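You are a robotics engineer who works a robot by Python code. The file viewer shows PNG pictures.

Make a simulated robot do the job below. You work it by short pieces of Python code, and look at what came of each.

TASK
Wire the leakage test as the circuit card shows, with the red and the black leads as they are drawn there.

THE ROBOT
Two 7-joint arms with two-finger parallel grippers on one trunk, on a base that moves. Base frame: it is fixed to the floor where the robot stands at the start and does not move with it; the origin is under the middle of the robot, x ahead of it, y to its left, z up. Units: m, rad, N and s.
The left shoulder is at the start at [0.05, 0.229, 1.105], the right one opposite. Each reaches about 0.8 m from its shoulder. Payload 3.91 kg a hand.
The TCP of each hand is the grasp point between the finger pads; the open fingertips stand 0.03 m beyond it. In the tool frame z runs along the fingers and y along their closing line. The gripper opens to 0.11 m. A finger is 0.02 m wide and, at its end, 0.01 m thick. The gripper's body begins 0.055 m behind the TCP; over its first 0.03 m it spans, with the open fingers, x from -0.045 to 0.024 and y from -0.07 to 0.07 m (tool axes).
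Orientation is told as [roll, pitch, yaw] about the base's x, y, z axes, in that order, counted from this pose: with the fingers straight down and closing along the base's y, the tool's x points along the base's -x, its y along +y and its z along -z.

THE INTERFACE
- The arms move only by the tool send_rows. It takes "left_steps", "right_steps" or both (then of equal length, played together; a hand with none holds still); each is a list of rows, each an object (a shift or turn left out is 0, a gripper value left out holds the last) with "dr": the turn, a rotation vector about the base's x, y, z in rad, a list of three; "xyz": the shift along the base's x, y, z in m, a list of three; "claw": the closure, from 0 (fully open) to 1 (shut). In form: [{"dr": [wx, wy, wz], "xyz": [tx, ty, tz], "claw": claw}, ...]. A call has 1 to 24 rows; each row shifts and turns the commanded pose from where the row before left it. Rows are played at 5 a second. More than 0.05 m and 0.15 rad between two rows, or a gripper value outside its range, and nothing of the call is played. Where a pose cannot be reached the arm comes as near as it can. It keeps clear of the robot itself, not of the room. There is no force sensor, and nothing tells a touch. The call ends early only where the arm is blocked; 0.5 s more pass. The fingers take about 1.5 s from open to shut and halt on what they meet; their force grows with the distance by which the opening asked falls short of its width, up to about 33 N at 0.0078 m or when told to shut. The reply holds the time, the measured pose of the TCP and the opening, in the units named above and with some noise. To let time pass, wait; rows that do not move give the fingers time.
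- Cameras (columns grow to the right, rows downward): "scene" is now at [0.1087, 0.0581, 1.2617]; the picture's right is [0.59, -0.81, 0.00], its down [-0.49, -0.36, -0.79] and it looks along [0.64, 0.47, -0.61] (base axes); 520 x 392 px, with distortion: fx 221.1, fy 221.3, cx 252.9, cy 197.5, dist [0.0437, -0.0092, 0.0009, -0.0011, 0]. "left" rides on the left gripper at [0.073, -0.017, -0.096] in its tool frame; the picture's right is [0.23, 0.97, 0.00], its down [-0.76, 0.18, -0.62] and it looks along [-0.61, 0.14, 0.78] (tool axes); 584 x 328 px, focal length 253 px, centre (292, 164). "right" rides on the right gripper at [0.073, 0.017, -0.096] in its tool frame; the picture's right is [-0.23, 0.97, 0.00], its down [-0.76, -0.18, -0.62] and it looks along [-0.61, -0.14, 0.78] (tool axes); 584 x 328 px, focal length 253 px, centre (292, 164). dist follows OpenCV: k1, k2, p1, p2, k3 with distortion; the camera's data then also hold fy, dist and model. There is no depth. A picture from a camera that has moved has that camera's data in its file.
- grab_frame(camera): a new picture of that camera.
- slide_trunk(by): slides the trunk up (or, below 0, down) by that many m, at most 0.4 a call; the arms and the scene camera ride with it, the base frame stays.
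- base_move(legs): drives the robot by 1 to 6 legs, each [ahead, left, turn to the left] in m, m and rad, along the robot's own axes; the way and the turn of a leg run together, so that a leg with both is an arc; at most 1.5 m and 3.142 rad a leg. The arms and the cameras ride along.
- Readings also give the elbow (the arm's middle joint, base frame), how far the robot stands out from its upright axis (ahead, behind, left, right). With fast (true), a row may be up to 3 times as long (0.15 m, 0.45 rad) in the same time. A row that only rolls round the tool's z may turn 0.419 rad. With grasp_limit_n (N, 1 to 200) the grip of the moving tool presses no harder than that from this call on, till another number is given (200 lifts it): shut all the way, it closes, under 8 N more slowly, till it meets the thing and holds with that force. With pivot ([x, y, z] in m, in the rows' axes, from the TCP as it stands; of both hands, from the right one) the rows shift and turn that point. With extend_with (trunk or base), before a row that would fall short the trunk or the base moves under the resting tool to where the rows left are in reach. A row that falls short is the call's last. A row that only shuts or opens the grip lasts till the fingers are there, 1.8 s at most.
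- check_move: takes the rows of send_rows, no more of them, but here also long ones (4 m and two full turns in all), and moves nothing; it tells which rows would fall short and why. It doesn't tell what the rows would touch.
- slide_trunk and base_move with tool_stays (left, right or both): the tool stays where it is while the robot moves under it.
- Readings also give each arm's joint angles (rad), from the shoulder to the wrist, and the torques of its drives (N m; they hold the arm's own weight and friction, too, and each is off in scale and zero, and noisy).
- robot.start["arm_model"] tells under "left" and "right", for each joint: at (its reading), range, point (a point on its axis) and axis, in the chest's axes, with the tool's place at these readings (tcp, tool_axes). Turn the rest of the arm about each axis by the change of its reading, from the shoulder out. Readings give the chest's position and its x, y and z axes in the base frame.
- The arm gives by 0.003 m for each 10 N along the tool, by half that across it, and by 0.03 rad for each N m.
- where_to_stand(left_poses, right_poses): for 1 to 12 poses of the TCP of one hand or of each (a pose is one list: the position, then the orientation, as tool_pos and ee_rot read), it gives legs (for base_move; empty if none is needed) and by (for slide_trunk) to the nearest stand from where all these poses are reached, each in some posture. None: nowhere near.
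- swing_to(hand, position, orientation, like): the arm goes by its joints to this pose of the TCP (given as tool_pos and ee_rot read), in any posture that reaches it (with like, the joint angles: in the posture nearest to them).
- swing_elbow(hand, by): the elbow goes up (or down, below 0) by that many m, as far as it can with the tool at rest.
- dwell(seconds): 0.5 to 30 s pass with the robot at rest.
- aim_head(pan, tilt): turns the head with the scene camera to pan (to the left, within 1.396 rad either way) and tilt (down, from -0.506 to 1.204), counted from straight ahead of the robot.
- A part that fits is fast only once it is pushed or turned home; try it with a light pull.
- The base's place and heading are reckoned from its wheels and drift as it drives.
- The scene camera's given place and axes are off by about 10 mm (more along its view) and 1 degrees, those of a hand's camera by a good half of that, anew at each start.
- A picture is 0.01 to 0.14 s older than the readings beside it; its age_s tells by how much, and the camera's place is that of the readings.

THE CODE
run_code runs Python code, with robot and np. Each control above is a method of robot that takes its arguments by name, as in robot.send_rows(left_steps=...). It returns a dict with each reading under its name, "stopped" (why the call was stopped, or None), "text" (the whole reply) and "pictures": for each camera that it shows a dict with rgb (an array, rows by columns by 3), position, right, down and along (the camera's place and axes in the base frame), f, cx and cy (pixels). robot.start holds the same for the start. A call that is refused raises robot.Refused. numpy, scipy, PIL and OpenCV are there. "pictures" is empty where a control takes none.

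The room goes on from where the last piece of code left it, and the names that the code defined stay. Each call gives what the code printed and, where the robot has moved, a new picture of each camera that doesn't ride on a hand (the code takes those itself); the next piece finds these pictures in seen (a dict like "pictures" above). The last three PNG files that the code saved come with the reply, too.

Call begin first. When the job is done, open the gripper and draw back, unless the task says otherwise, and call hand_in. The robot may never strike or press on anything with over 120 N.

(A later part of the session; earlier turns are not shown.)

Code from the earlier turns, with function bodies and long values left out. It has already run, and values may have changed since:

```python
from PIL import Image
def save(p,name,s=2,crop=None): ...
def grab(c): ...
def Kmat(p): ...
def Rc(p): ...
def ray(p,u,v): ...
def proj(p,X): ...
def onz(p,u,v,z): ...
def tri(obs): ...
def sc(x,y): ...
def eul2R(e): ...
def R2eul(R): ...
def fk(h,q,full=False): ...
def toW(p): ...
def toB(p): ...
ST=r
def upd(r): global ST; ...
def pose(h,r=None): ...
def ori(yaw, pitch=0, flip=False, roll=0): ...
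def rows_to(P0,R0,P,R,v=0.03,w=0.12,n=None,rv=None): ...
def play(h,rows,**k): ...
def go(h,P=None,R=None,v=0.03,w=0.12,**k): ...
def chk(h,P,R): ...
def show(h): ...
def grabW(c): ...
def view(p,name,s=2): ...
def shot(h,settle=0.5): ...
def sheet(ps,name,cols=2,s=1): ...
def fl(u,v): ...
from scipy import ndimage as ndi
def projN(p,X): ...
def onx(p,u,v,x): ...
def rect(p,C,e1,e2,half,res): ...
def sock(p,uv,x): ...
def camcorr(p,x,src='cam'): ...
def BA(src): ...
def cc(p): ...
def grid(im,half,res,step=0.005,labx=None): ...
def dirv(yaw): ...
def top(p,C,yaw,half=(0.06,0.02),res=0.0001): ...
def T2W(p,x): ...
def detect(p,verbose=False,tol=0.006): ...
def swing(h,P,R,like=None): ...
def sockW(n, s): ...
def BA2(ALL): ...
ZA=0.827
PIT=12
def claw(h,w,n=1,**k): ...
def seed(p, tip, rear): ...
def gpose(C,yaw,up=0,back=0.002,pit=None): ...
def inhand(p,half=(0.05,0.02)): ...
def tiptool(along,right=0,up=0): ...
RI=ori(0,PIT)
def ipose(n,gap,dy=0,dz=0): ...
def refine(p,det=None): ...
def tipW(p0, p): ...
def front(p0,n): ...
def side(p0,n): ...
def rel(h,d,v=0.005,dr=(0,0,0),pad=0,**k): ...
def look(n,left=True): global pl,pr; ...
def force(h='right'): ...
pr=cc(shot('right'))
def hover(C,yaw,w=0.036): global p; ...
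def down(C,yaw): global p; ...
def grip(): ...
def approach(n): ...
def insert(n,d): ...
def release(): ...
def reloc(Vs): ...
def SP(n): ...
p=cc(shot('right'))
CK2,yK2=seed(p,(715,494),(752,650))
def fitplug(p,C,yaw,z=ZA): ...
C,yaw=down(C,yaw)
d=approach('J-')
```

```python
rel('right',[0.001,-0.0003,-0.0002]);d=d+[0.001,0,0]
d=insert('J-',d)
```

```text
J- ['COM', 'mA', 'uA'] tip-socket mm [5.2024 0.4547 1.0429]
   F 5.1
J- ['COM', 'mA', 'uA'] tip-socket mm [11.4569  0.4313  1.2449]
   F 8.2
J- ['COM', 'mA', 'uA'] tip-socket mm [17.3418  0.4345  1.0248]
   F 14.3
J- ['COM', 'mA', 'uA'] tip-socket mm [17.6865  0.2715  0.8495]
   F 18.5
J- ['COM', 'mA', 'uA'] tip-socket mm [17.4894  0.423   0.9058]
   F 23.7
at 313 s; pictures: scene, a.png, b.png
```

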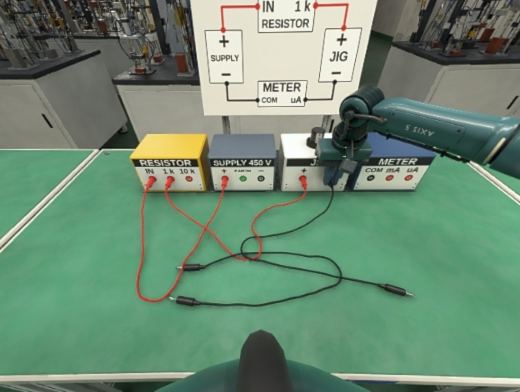

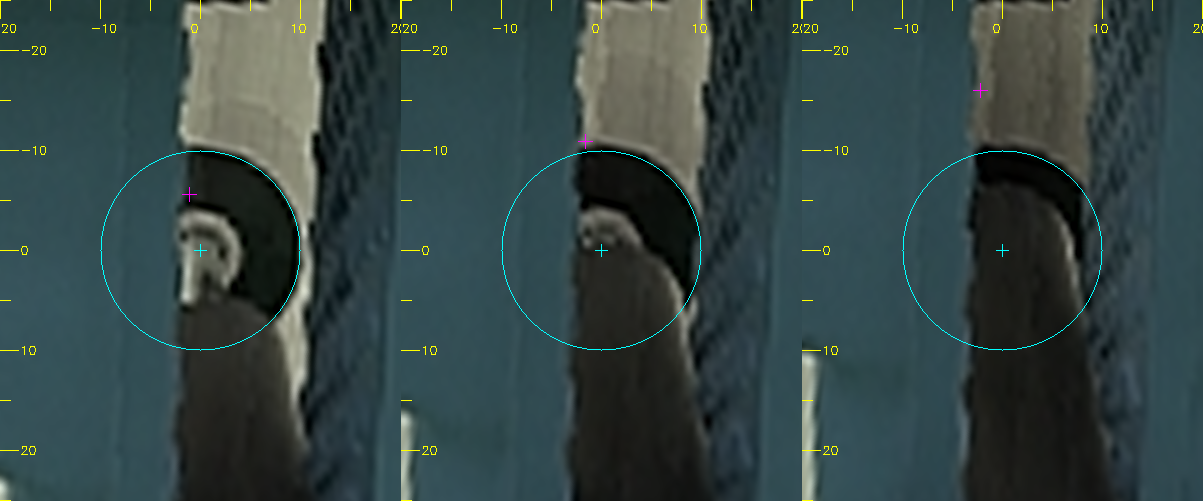

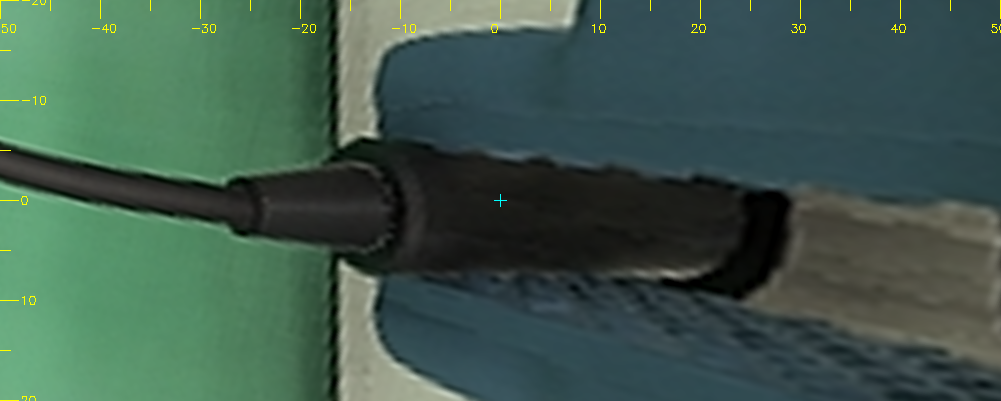

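```python
release()
go('right',[0.74,0.11,0.96],ori(-60,PIT))
hover(CK2+[0,0.008,0],yK2)
```

```text
right [0.6531 0.1062 0.9126] [  -0.4  -12.2 -109.6] w 0.0357 q [1.539, 1.068, -1.569, 2.286, -1.592, 1.775, 0.0] elbow [ 0.5457 -0.1345  1.1034]
at 323 s; pictures: scene, b.png, right.png
```

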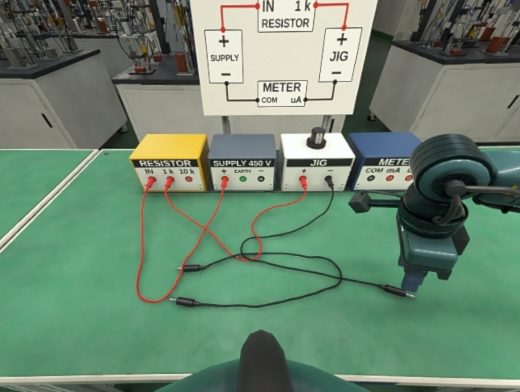

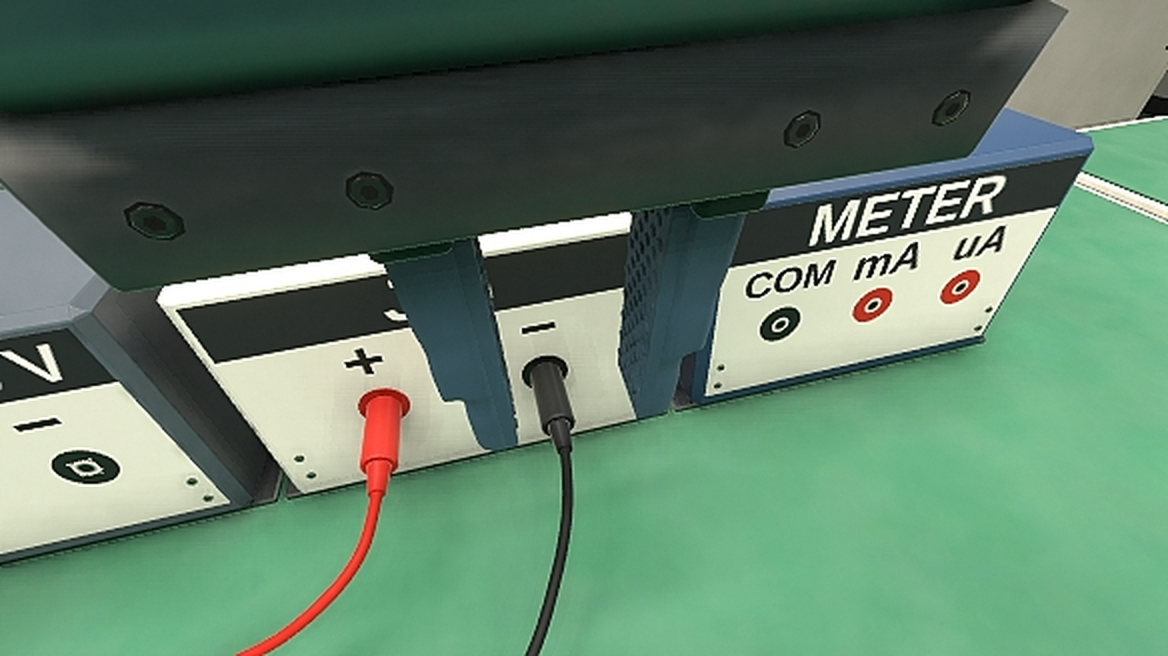

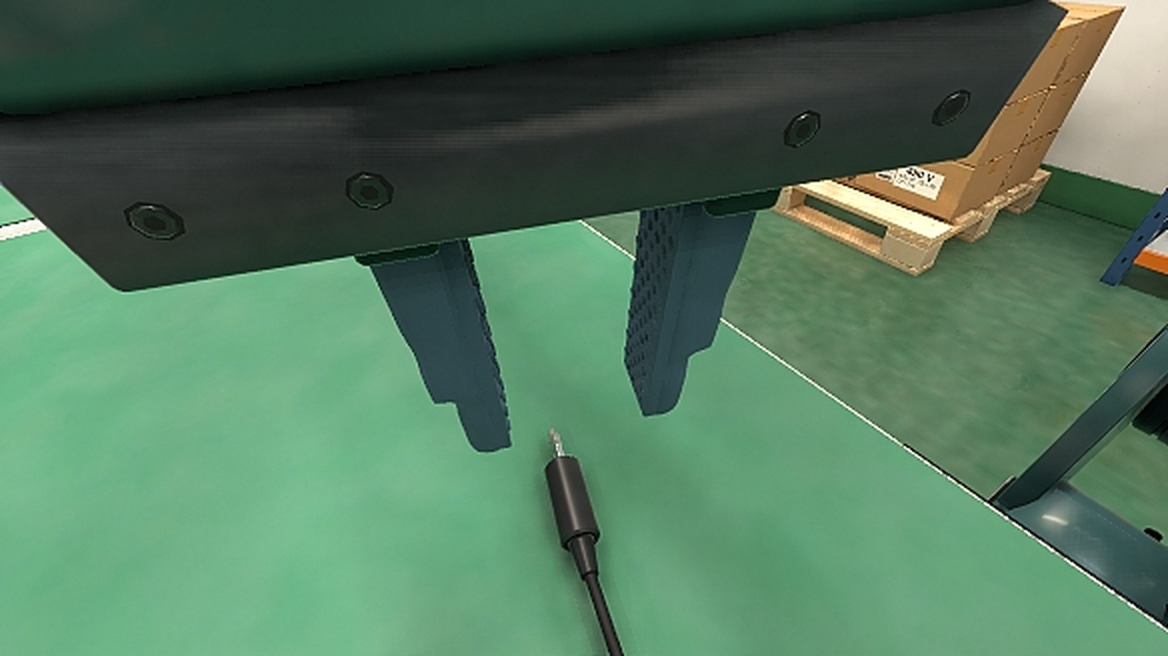

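```python
C,yaw=fitplug(p,*seed(p,(553,429),(590,575)))
C,yaw=down(C,yaw)
Image.open('a.png').save('b.png')
assert np.abs(pose('right')[0]-gpose(C,yaw)[0]).max()<0.0025
grip()
```

```text
C [0.6533 0.0948 0.827 ] yaw -109.43 tip 33.2 w 0.0134 len 0.0324
C [0.6543 0.096  0.827 ] yaw -109.18 tip 33.3 w 0.0136 len 0.0338
err [-0.4735  0.652   0.7682]
right [0.6528 0.1043 0.9027] [   0.2  -12.  -109.3] w 0.0117 q [1.545, 1.082, -1.6, 2.293, -1.62, 1.751, -0.014] elbow [ 0.5438 -0.1306  1.0998]
at 330 s; pictures: scene, b.png, right.png, a.png
```

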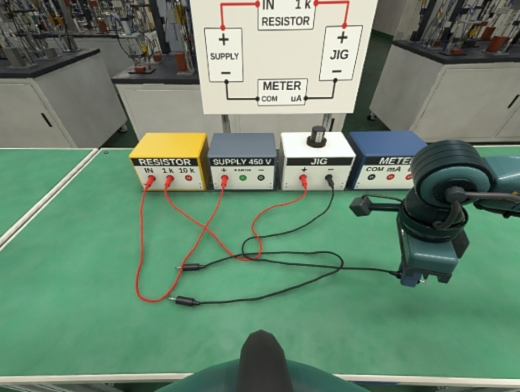

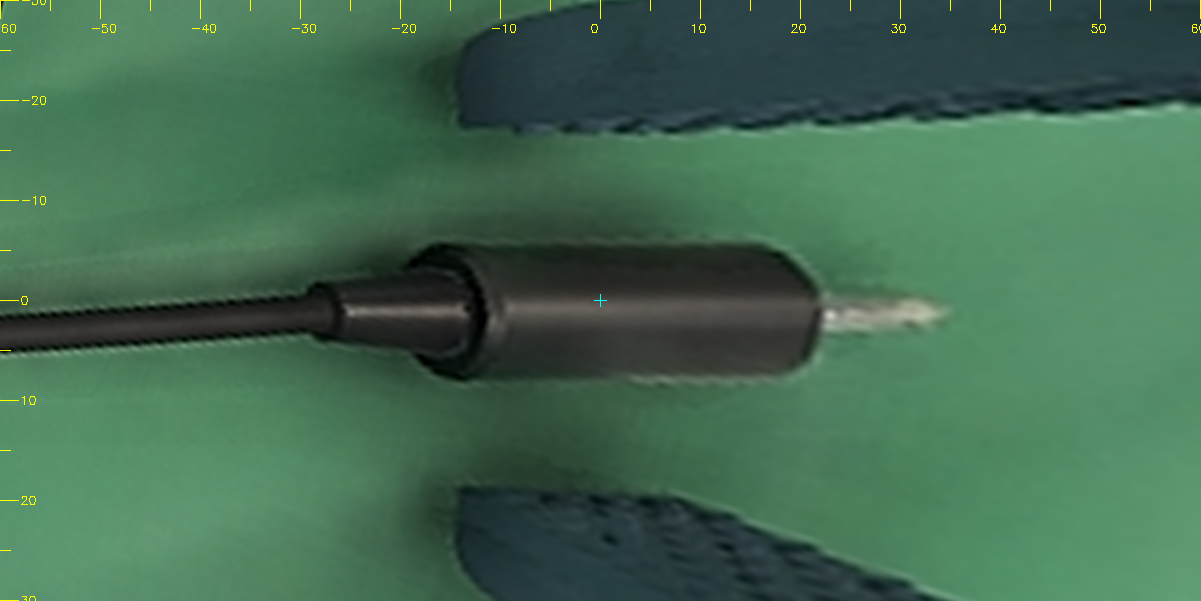

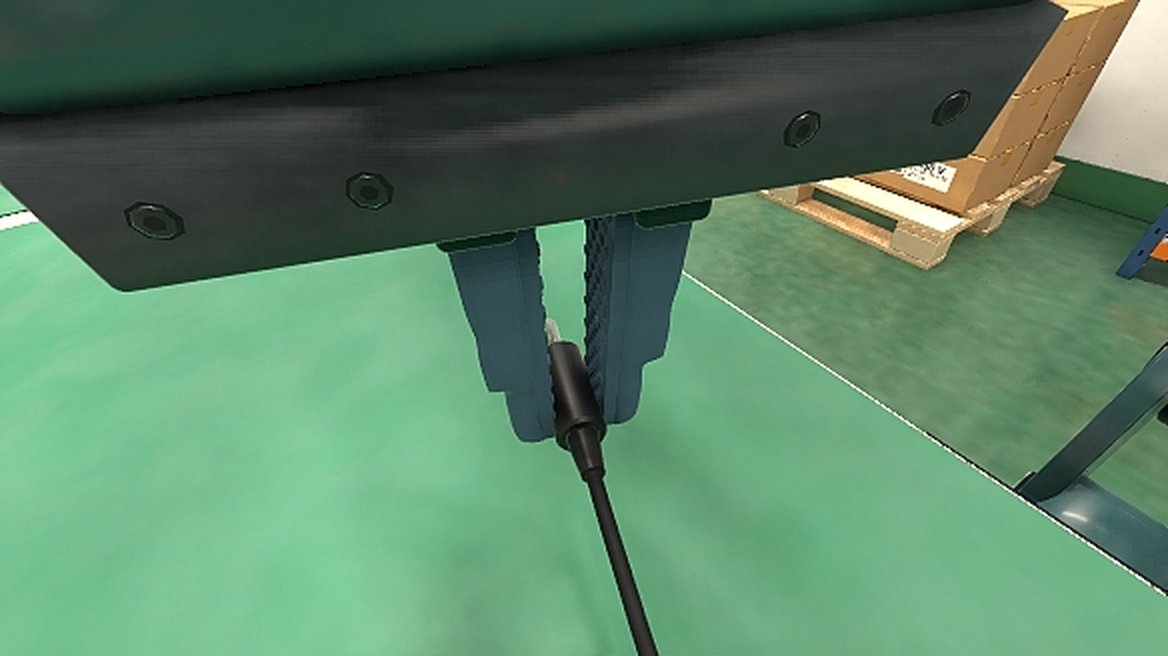

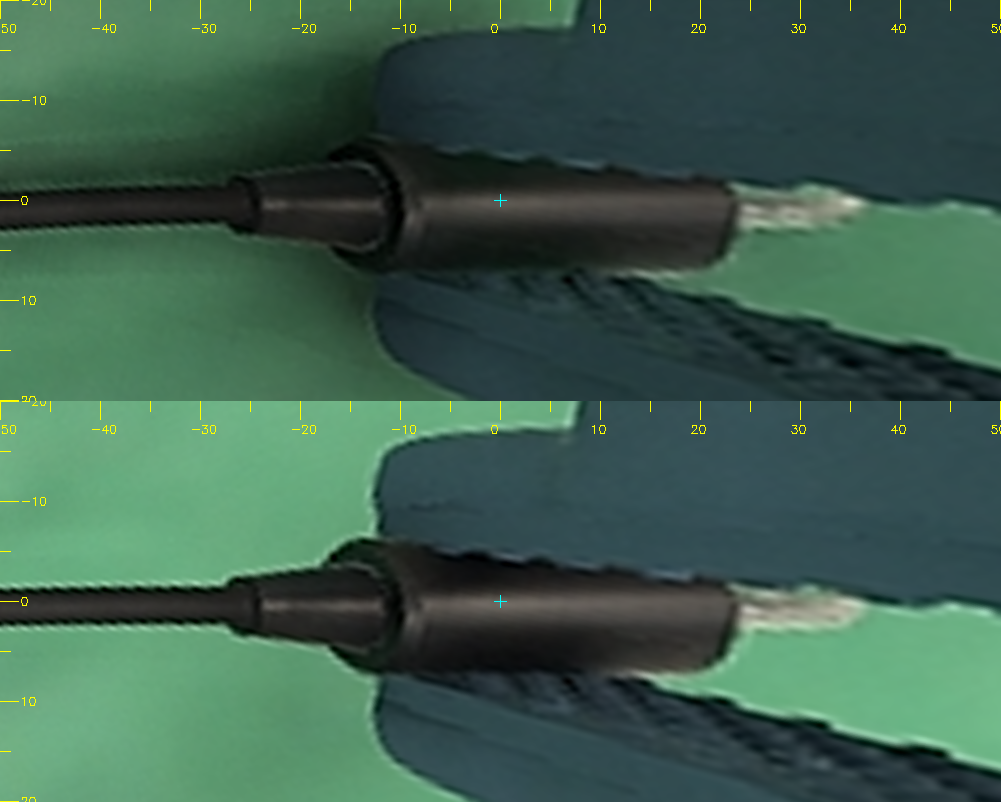

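```python
TIP=tiptool(0.0356,0.0006)
print(chk('right',ipose('uA',-0.025),RI))
go('right',[0.74,0.06,0.91],ori(-60,PIT),v=0.015,w=0.08)
go('right',[0.82,-0.02,0.905],ori(-20,PIT),v=0.015,w=0.08)
p=cc(shot('right'));view(p,'right.png');print(force())
S=grabW('scene');save(S,'a.png',3,(100,140,500,330))
```

```text
every row is in reach
1.6
at 335 s; pictures: scene, right.png, a.png
```

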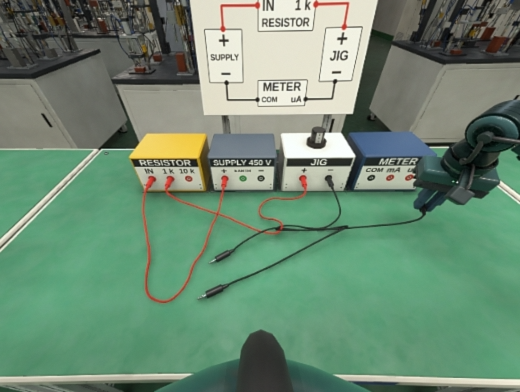

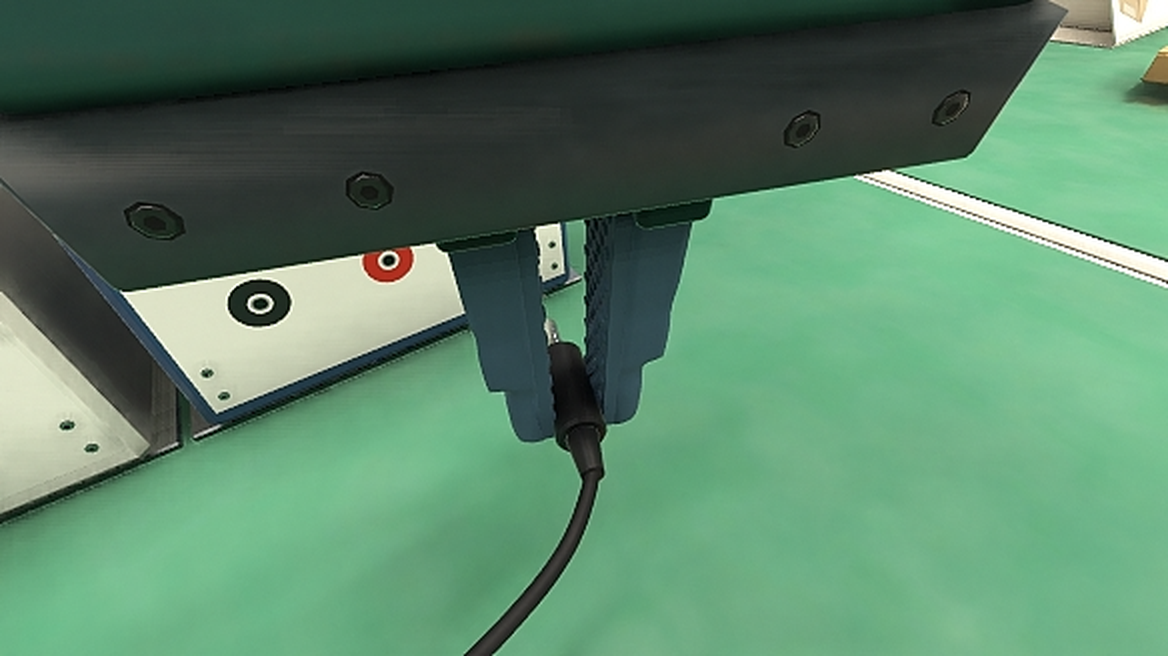

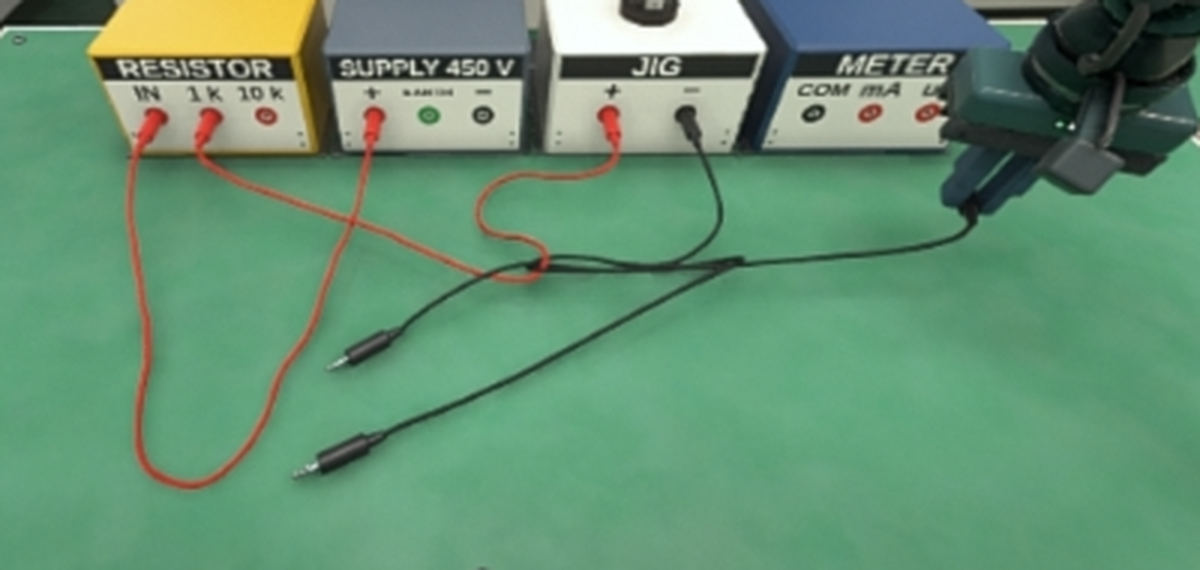

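```python
d=approach('uA')
```

```text
uA ['COM', 'mA'] tip-socket mm [-12.5801  -0.9813  -1.5277]
uA ['COM', 'mA'] tip-socket mm [-2.1551 -0.0283  1.2171]
uA ['COM', 'mA'] tip-socket mm [-2.3328 -0.0622  0.1674]
right [ 0.898  -0.0536  0.9008] [ -0.2 -11.9   0.1] w 0.0117 q [1.525, 0.998, -1.573, 1.281, -1.648, 1.326, -2.843] elbow [ 0.5658 -0.1179  1.1007]
1.6
at 341 s; pictures: scene, a.png, right.png
```

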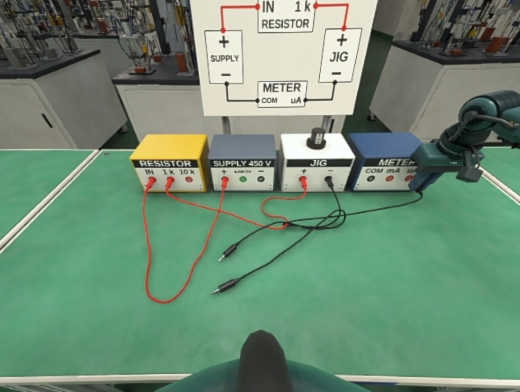

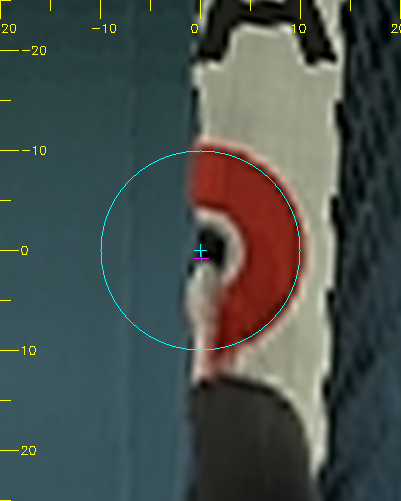

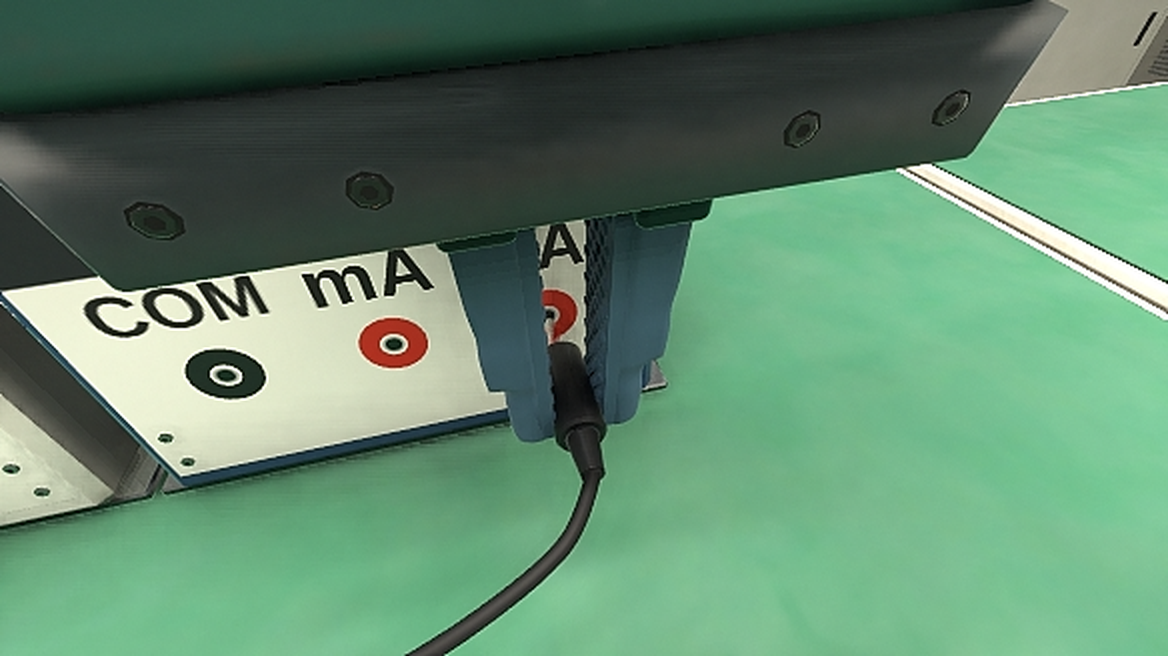

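```python
d=insert('uA',d)
```

```text
uA ['COM', 'mA'] tip-socket mm [4.6924 0.2966 1.2492]
   F 3.3
uA ['COM', 'mA'] tip-socket mm [11.4932  0.2651  1.1877]
   F 7.9
uA ['COM', 'mA'] tip-socket mm [17.0843  0.187   1.2359]
   F 14.1
uA ['COM', 'mA'] tip-socket mm [17.2327  0.1983  1.0761]
   F 19.0
uA ['COM', 'mA'] tip-socket mm [17.2253  0.1328  1.0287]
   F 23.0
at 348 s; pictures: scene, a.png, b.png
```

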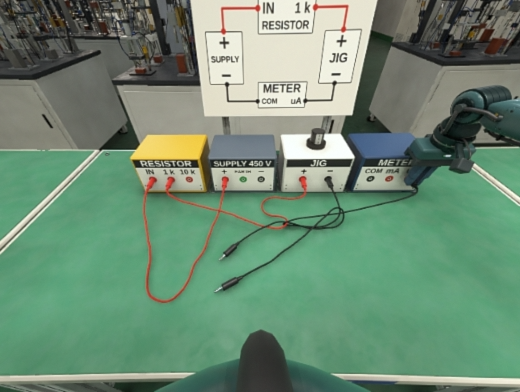

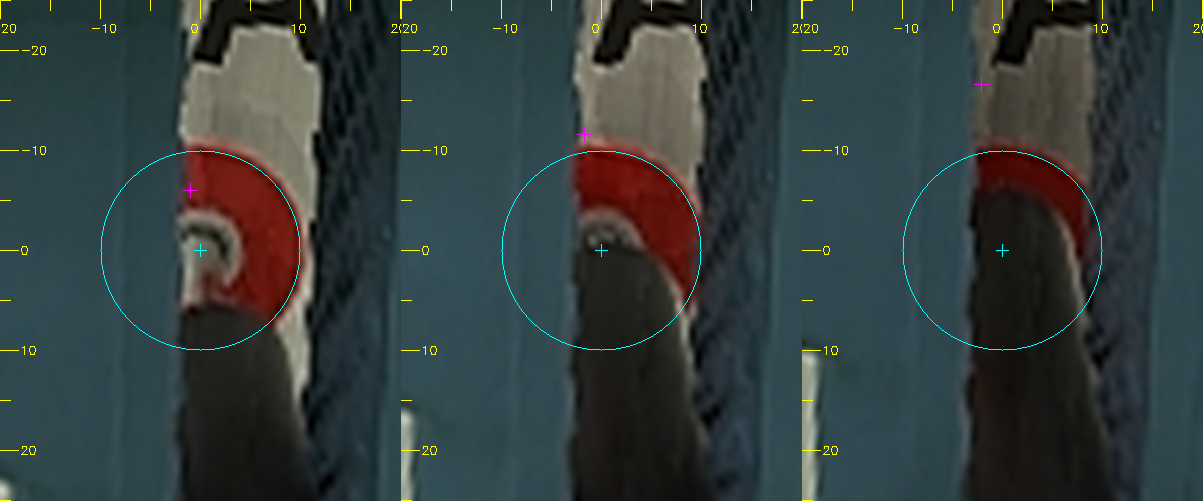

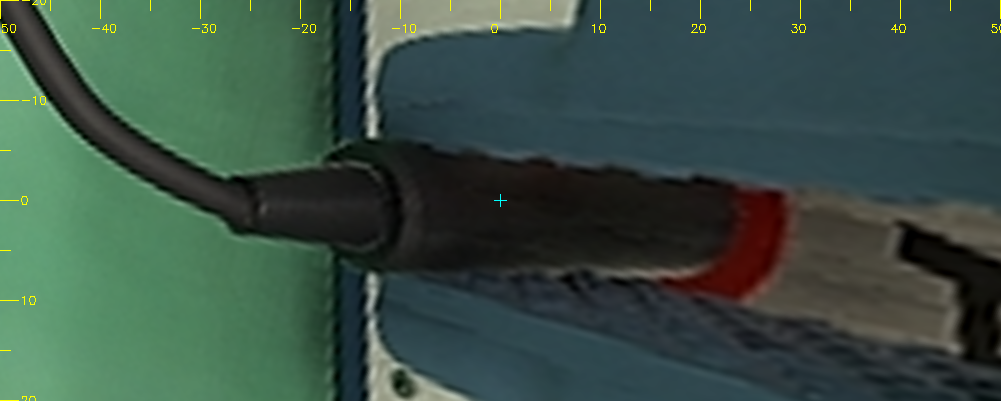

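```python
release()
go('right',[0.78,0.05,0.99],ori(-60,PIT))
S=grabW('scene');save(S,'a.png',4,(170,160,440,320))
for uv in [(231,249),(220,260),(229,284),(216,291)]: print(onz(S,*uv,ZA))
```

```text
[0.7598 0.4133 0.827 ]
[0.7306 0.4352 0.827 ]
[0.6753 0.4101 0.827 ]
[0.6609 0.4344 0.827 ]
at 354 s; pictures: scene, b.png, a.png
```

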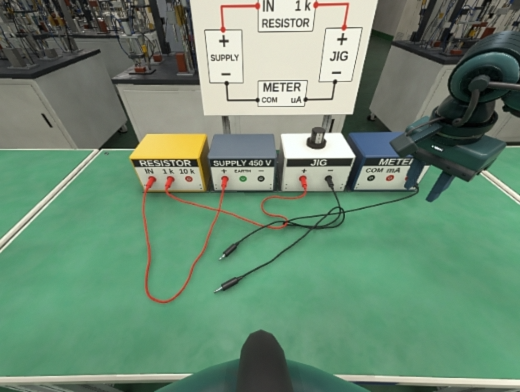

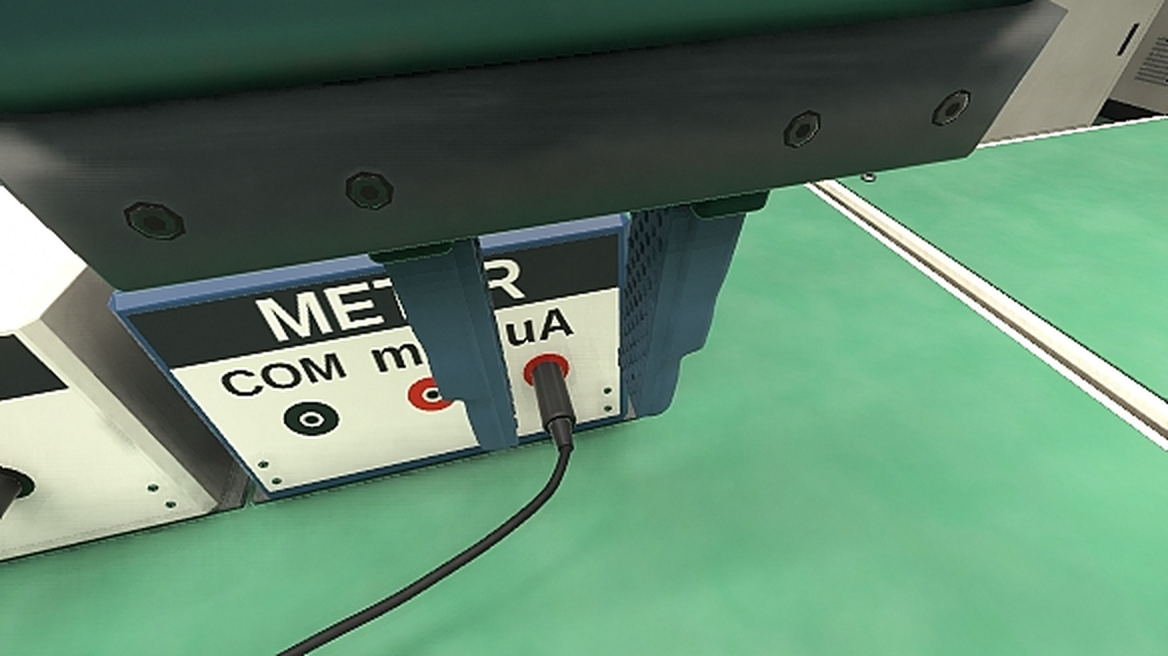

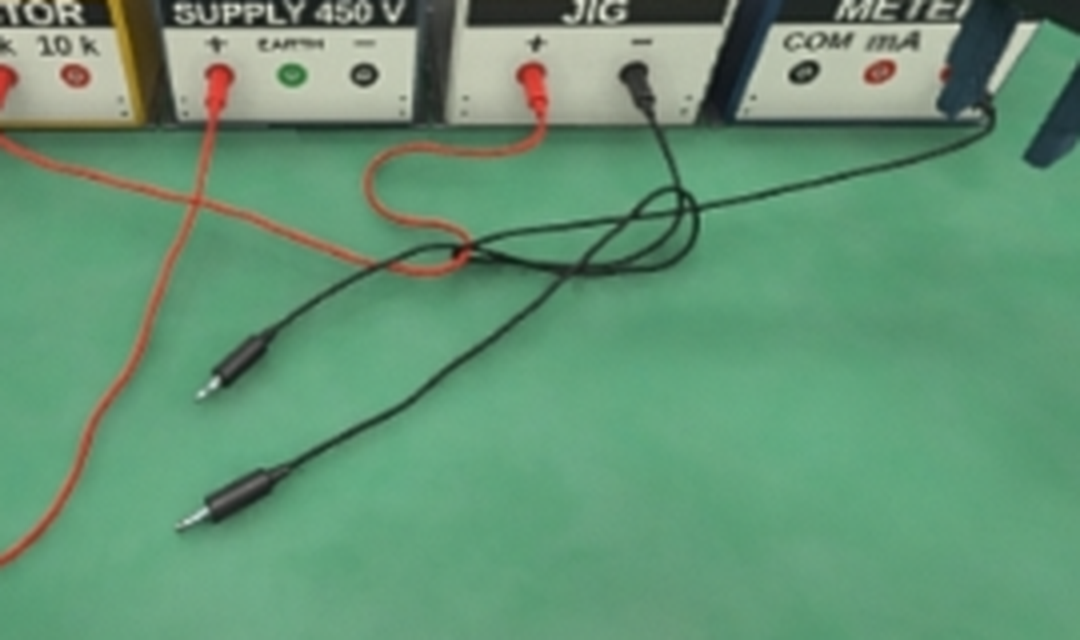

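```python
go('right',[0.72,0.05,1.10],ori(0,0));show('right')
q=np.array(ST['right_joint angles']);q2=q.copy();q2[4]+=np.pi;q2[5]*=-1;q2[6]+=np.pi
print(q2,fk('right',q)[0],fk('right',q2)[0])
c=np.array(ST['chest position'])
for t in np.linspace(0,1,7): print(toW(c)+fk('right',q+(q2-q)*t)[0])
```

```text
right [0.7206 0.0517 1.1002] [-0.3  0.3 -0. ] w 0.0316 q [2.009, 1.115, -1.503, 1.864, -1.236, 1.953, -2.311] elbow [ 0.5243 -0.1398  1.1733]
[ 2.009   1.115  -1.503   1.864   1.9056 -1.953   0.8306] [ 0.3911 -0.31   -0.0066] [ 0.3912 -0.3101 -0.0065]
[0.7198 0.0487 1.0991]
[0.7253 0.189  1.1602]
[0.7577 0.2358 1.2913]
[0.8407 0.1787 1.3593]
[0.9035 0.0997 1.2915]
[0.8593 0.0639 1.1605]
[0.7199 0.0487 1.0992]
at 357 s; pictures: scene
```

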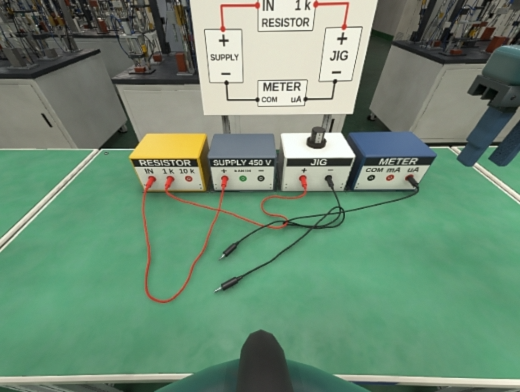

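```python
try:
    swing('right',[0.72,0.10,1.08],ori(0,10),q2);show('right')
except robot.Refused as e: print(e)
```

```text
right [0.7207 0.1003 1.0813] [  0.2 -10.    0.1] w 0.0316 q [2.042, 1.098, -1.546, 2.054, 1.827, -1.758, 0.99] elbow [ 0.5225 -0.1392  1.176 ]
at 362 s; pictures: scene
```

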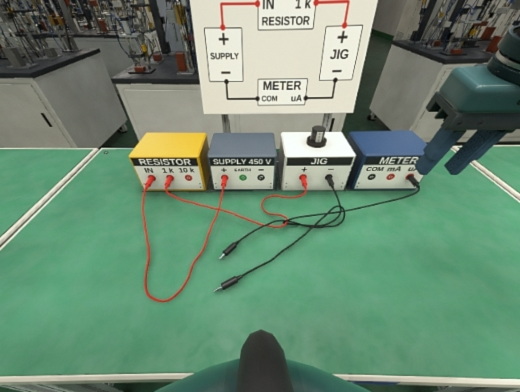

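```python
C,yaw=np.array([0.665,0.415,ZA]),122
print(chk('right',[0.68,0.39,0.97],ori(122,PIT)))
go('right',[0.69,0.38,0.98],ori(122,PIT))
hover(C-0.01*dirv(yaw),yaw)
```

```text
every row is in reach
right [0.676  0.4007 0.9116] [ -0.1 -12.5 121.8] w 0.0356 q [1.578, 0.283, -1.607, 1.861, 1.682, -1.349, -0.557] elbow [0.6832 0.0651 1.109 ]
at 368 s; pictures: scene, right.png
```

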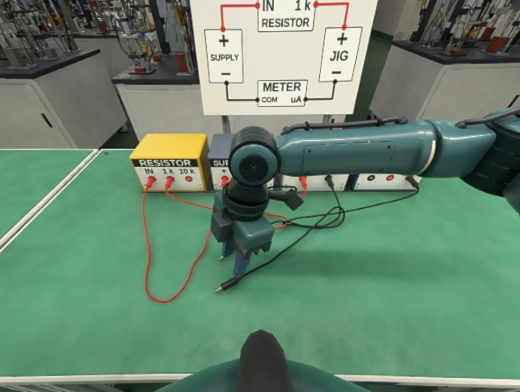

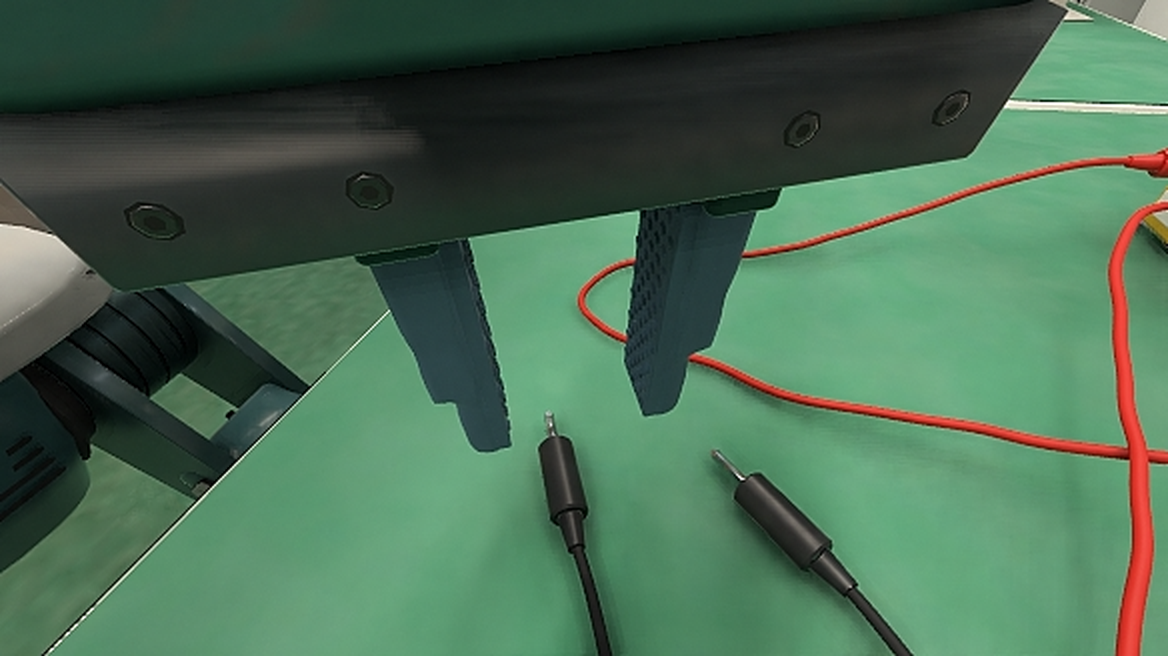

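```python
CK3,yK3=seed(p,(712,450),(853,590));print(CK3,yK3)
C,yaw=fitplug(p,*seed(p,(549,411),(576,548)))
C,yaw=down(C,yaw)
Image.open('a.png').save('b.png')
assert np.abs(pose('right')[0]-gpose(C,yaw)[0]).max()<0.0025
grip()
```

```text
[0.738  0.4215 0.827 ] 139.82789028978908
C [0.6603 0.4149 0.827 ] yaw 120.56 tip 32.4 w 0.0132 len 0.0332
C [0.6602 0.4149 0.827 ] yaw 120.47 tip 33.2 w 0.0138 len 0.0328
err [ 0.4589 -1.1578 -0.7318]
right [0.6651 0.4097 0.9025] [ -0.1 -11.7 120.4] w 0.012 q [1.555, 0.248, -1.611, 1.876, 1.634, -1.347, -0.475] elbow [0.6854 0.0748 1.1006]
at 375 s; pictures: scene, b.png, right.png, a.png
```

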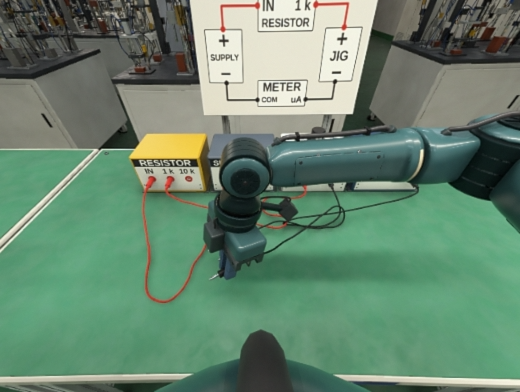

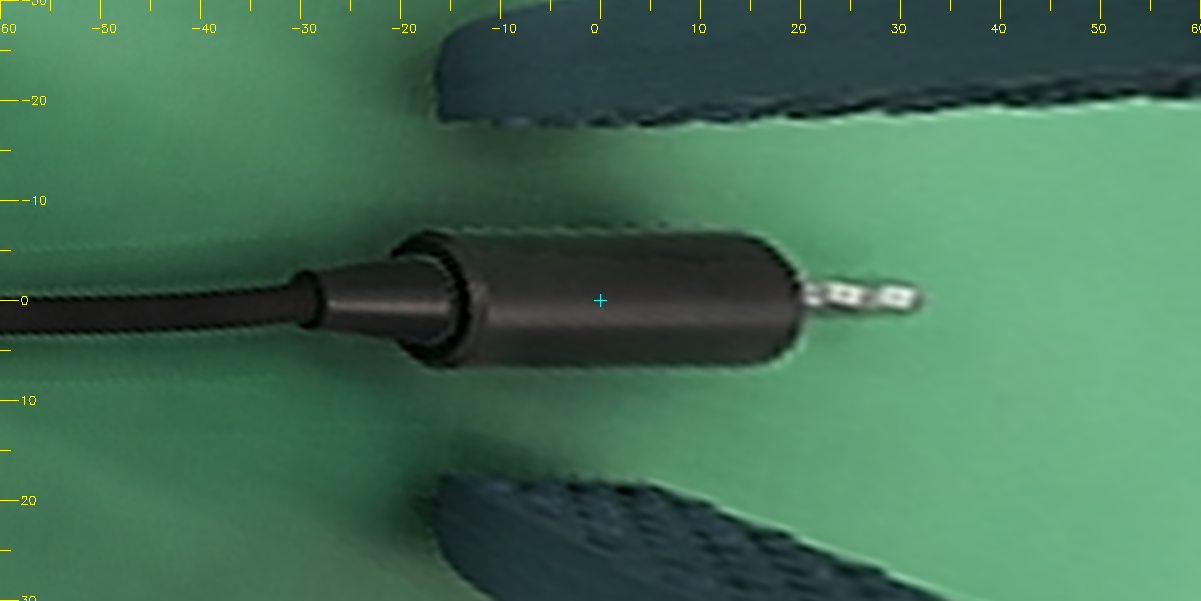

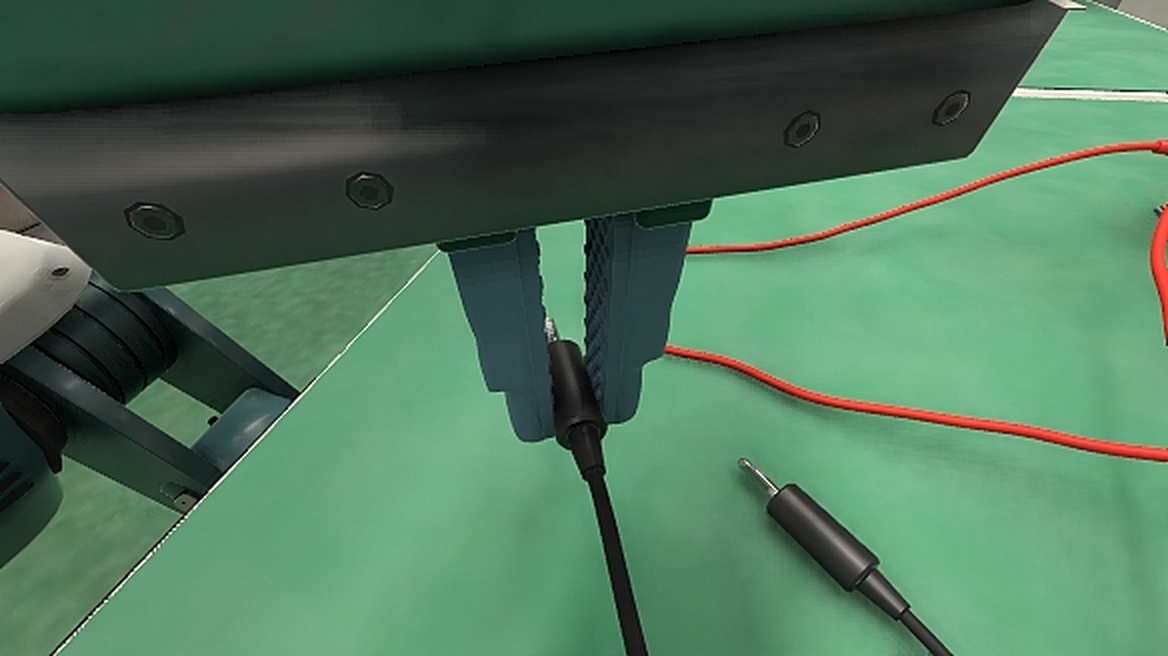

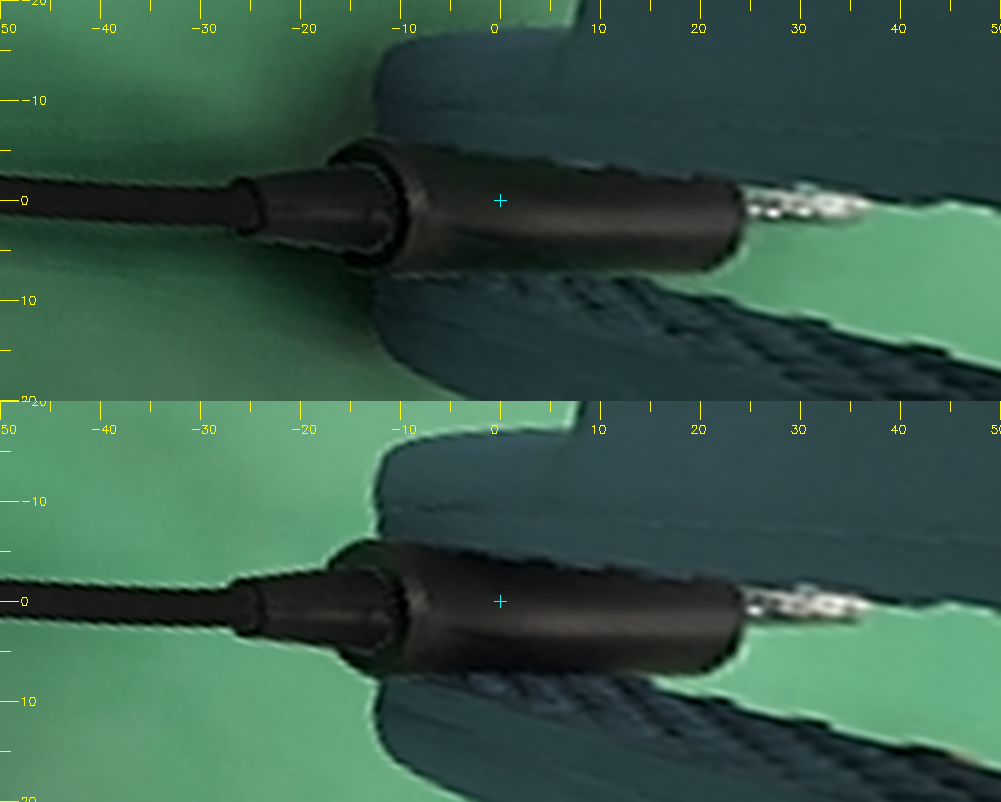

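```python
TIP=tiptool(0.0361,0.0004)
for P,y in [([0.70,0.31,1.02],100),([0.74,0.15,1.08],60),([0.73,0.02,1.03],10),([0.72,0.02,0.92],0)]:
    go('right',P,ori(y,PIT),v=0.02,w=0.08)
p=cc(shot('right'));view(p,'right.png');show('right');print(force())
S=grabW('scene');save(S,'a.png',4,(170,160,440,320))
```

```text
right [0.7188 0.0175 0.92  ] [  0.2 -11.7  -0.1] w 0.012 q [1.641, 1.421, -1.644, 2.166, 1.438, -1.408, 0.764] elbow [ 0.4461 -0.1706  1.1096]
0.7
at 384 s; pictures: scene, right.png, a.png
```

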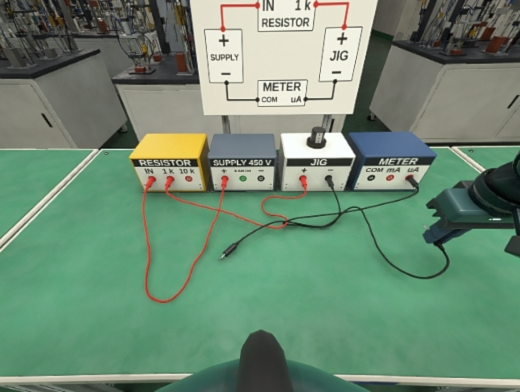

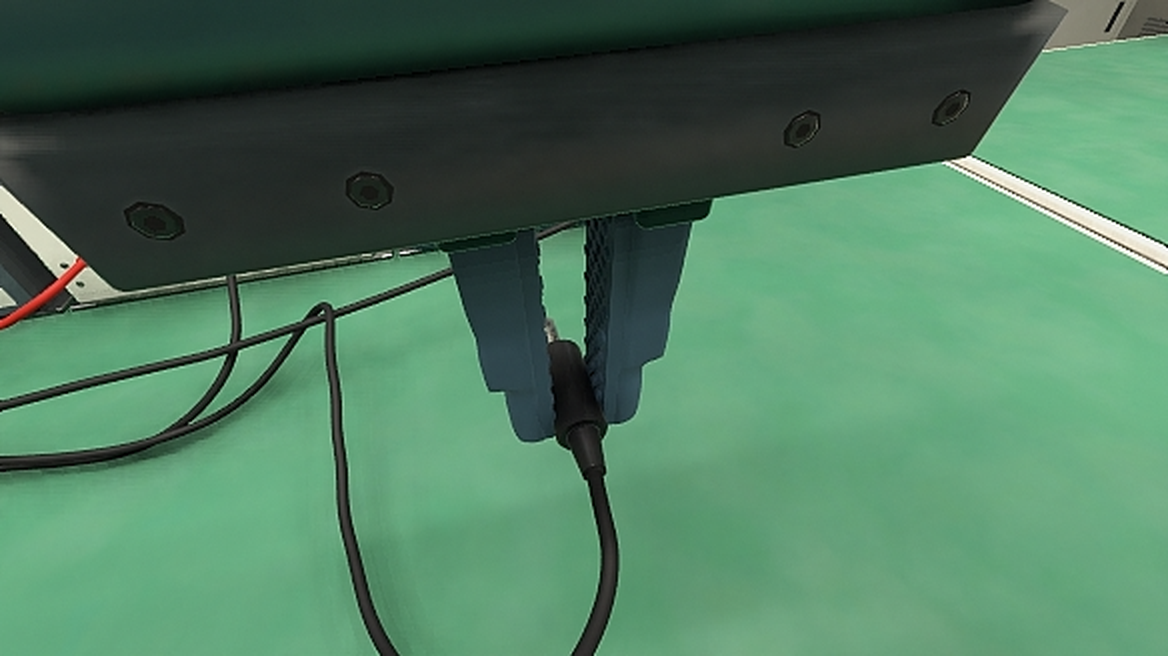

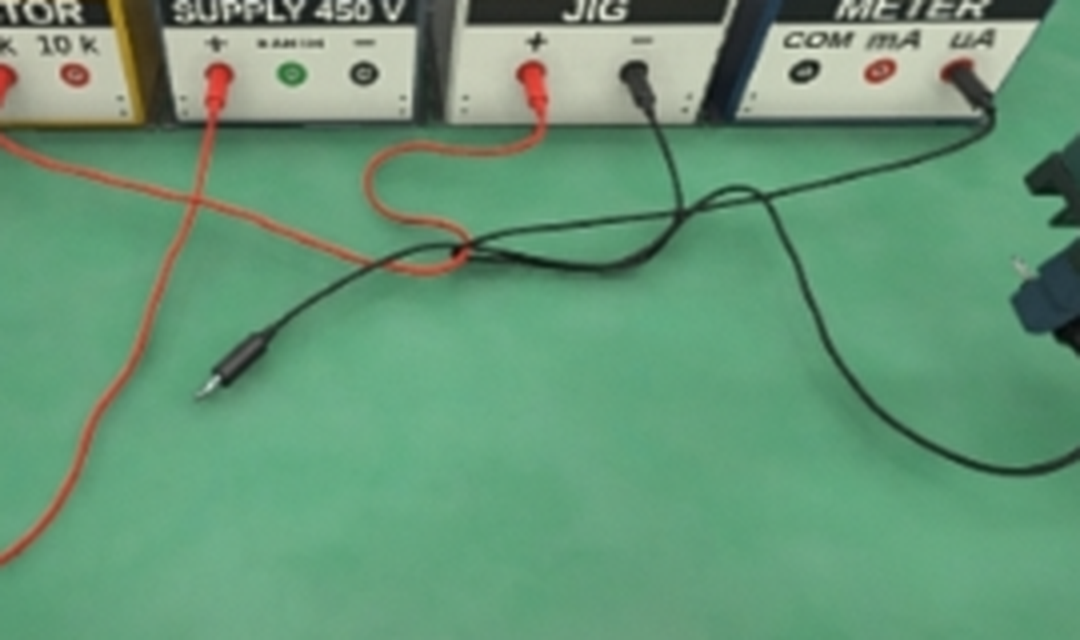

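```python
go('right',ipose('COM',0.02,0,0.022),RI,v=0.015)
p=cc(shot('right'));view(p,'b.png')
def approach2(n):
    go('right',ipose(n,0.014),RI,v=0.007)
    d=look(n,False)
    for it in range(4):
        rel('right',np.array([-0.003,0,0.0005])-d,v=0.003,pad=1)
        d=look(n,False)
        if abs(d[1])<0.0006 and abs(d[2]-0.0005)<0.0006: break
    view(pr,'right.png');show('right');print(force())
    return d
d=approach2('COM')
```

```text
no sockets
COM [] tip-socket mm [-13.9966  -1.2031   0.0431]
no sockets
COM [] tip-socket mm [-1.8556 -1.1109  0.9262]
no sockets
COM [] tip-socket mm [-4.2412  0.9307  0.3431]
no sockets
COM [] tip-socket mm [-3.2616 -0.5882  0.1262]
right [0.8966 0.0466 0.9004] [ -0.2 -12.1   0.1] w 0.012 q [1.578, 0.883, -1.641, 1.44, 1.466, -1.333, 0.579] elbow [ 0.5911 -0.0945  1.1053]
0.9
at 393 s; pictures: scene, b.png, a.png, right.png
```

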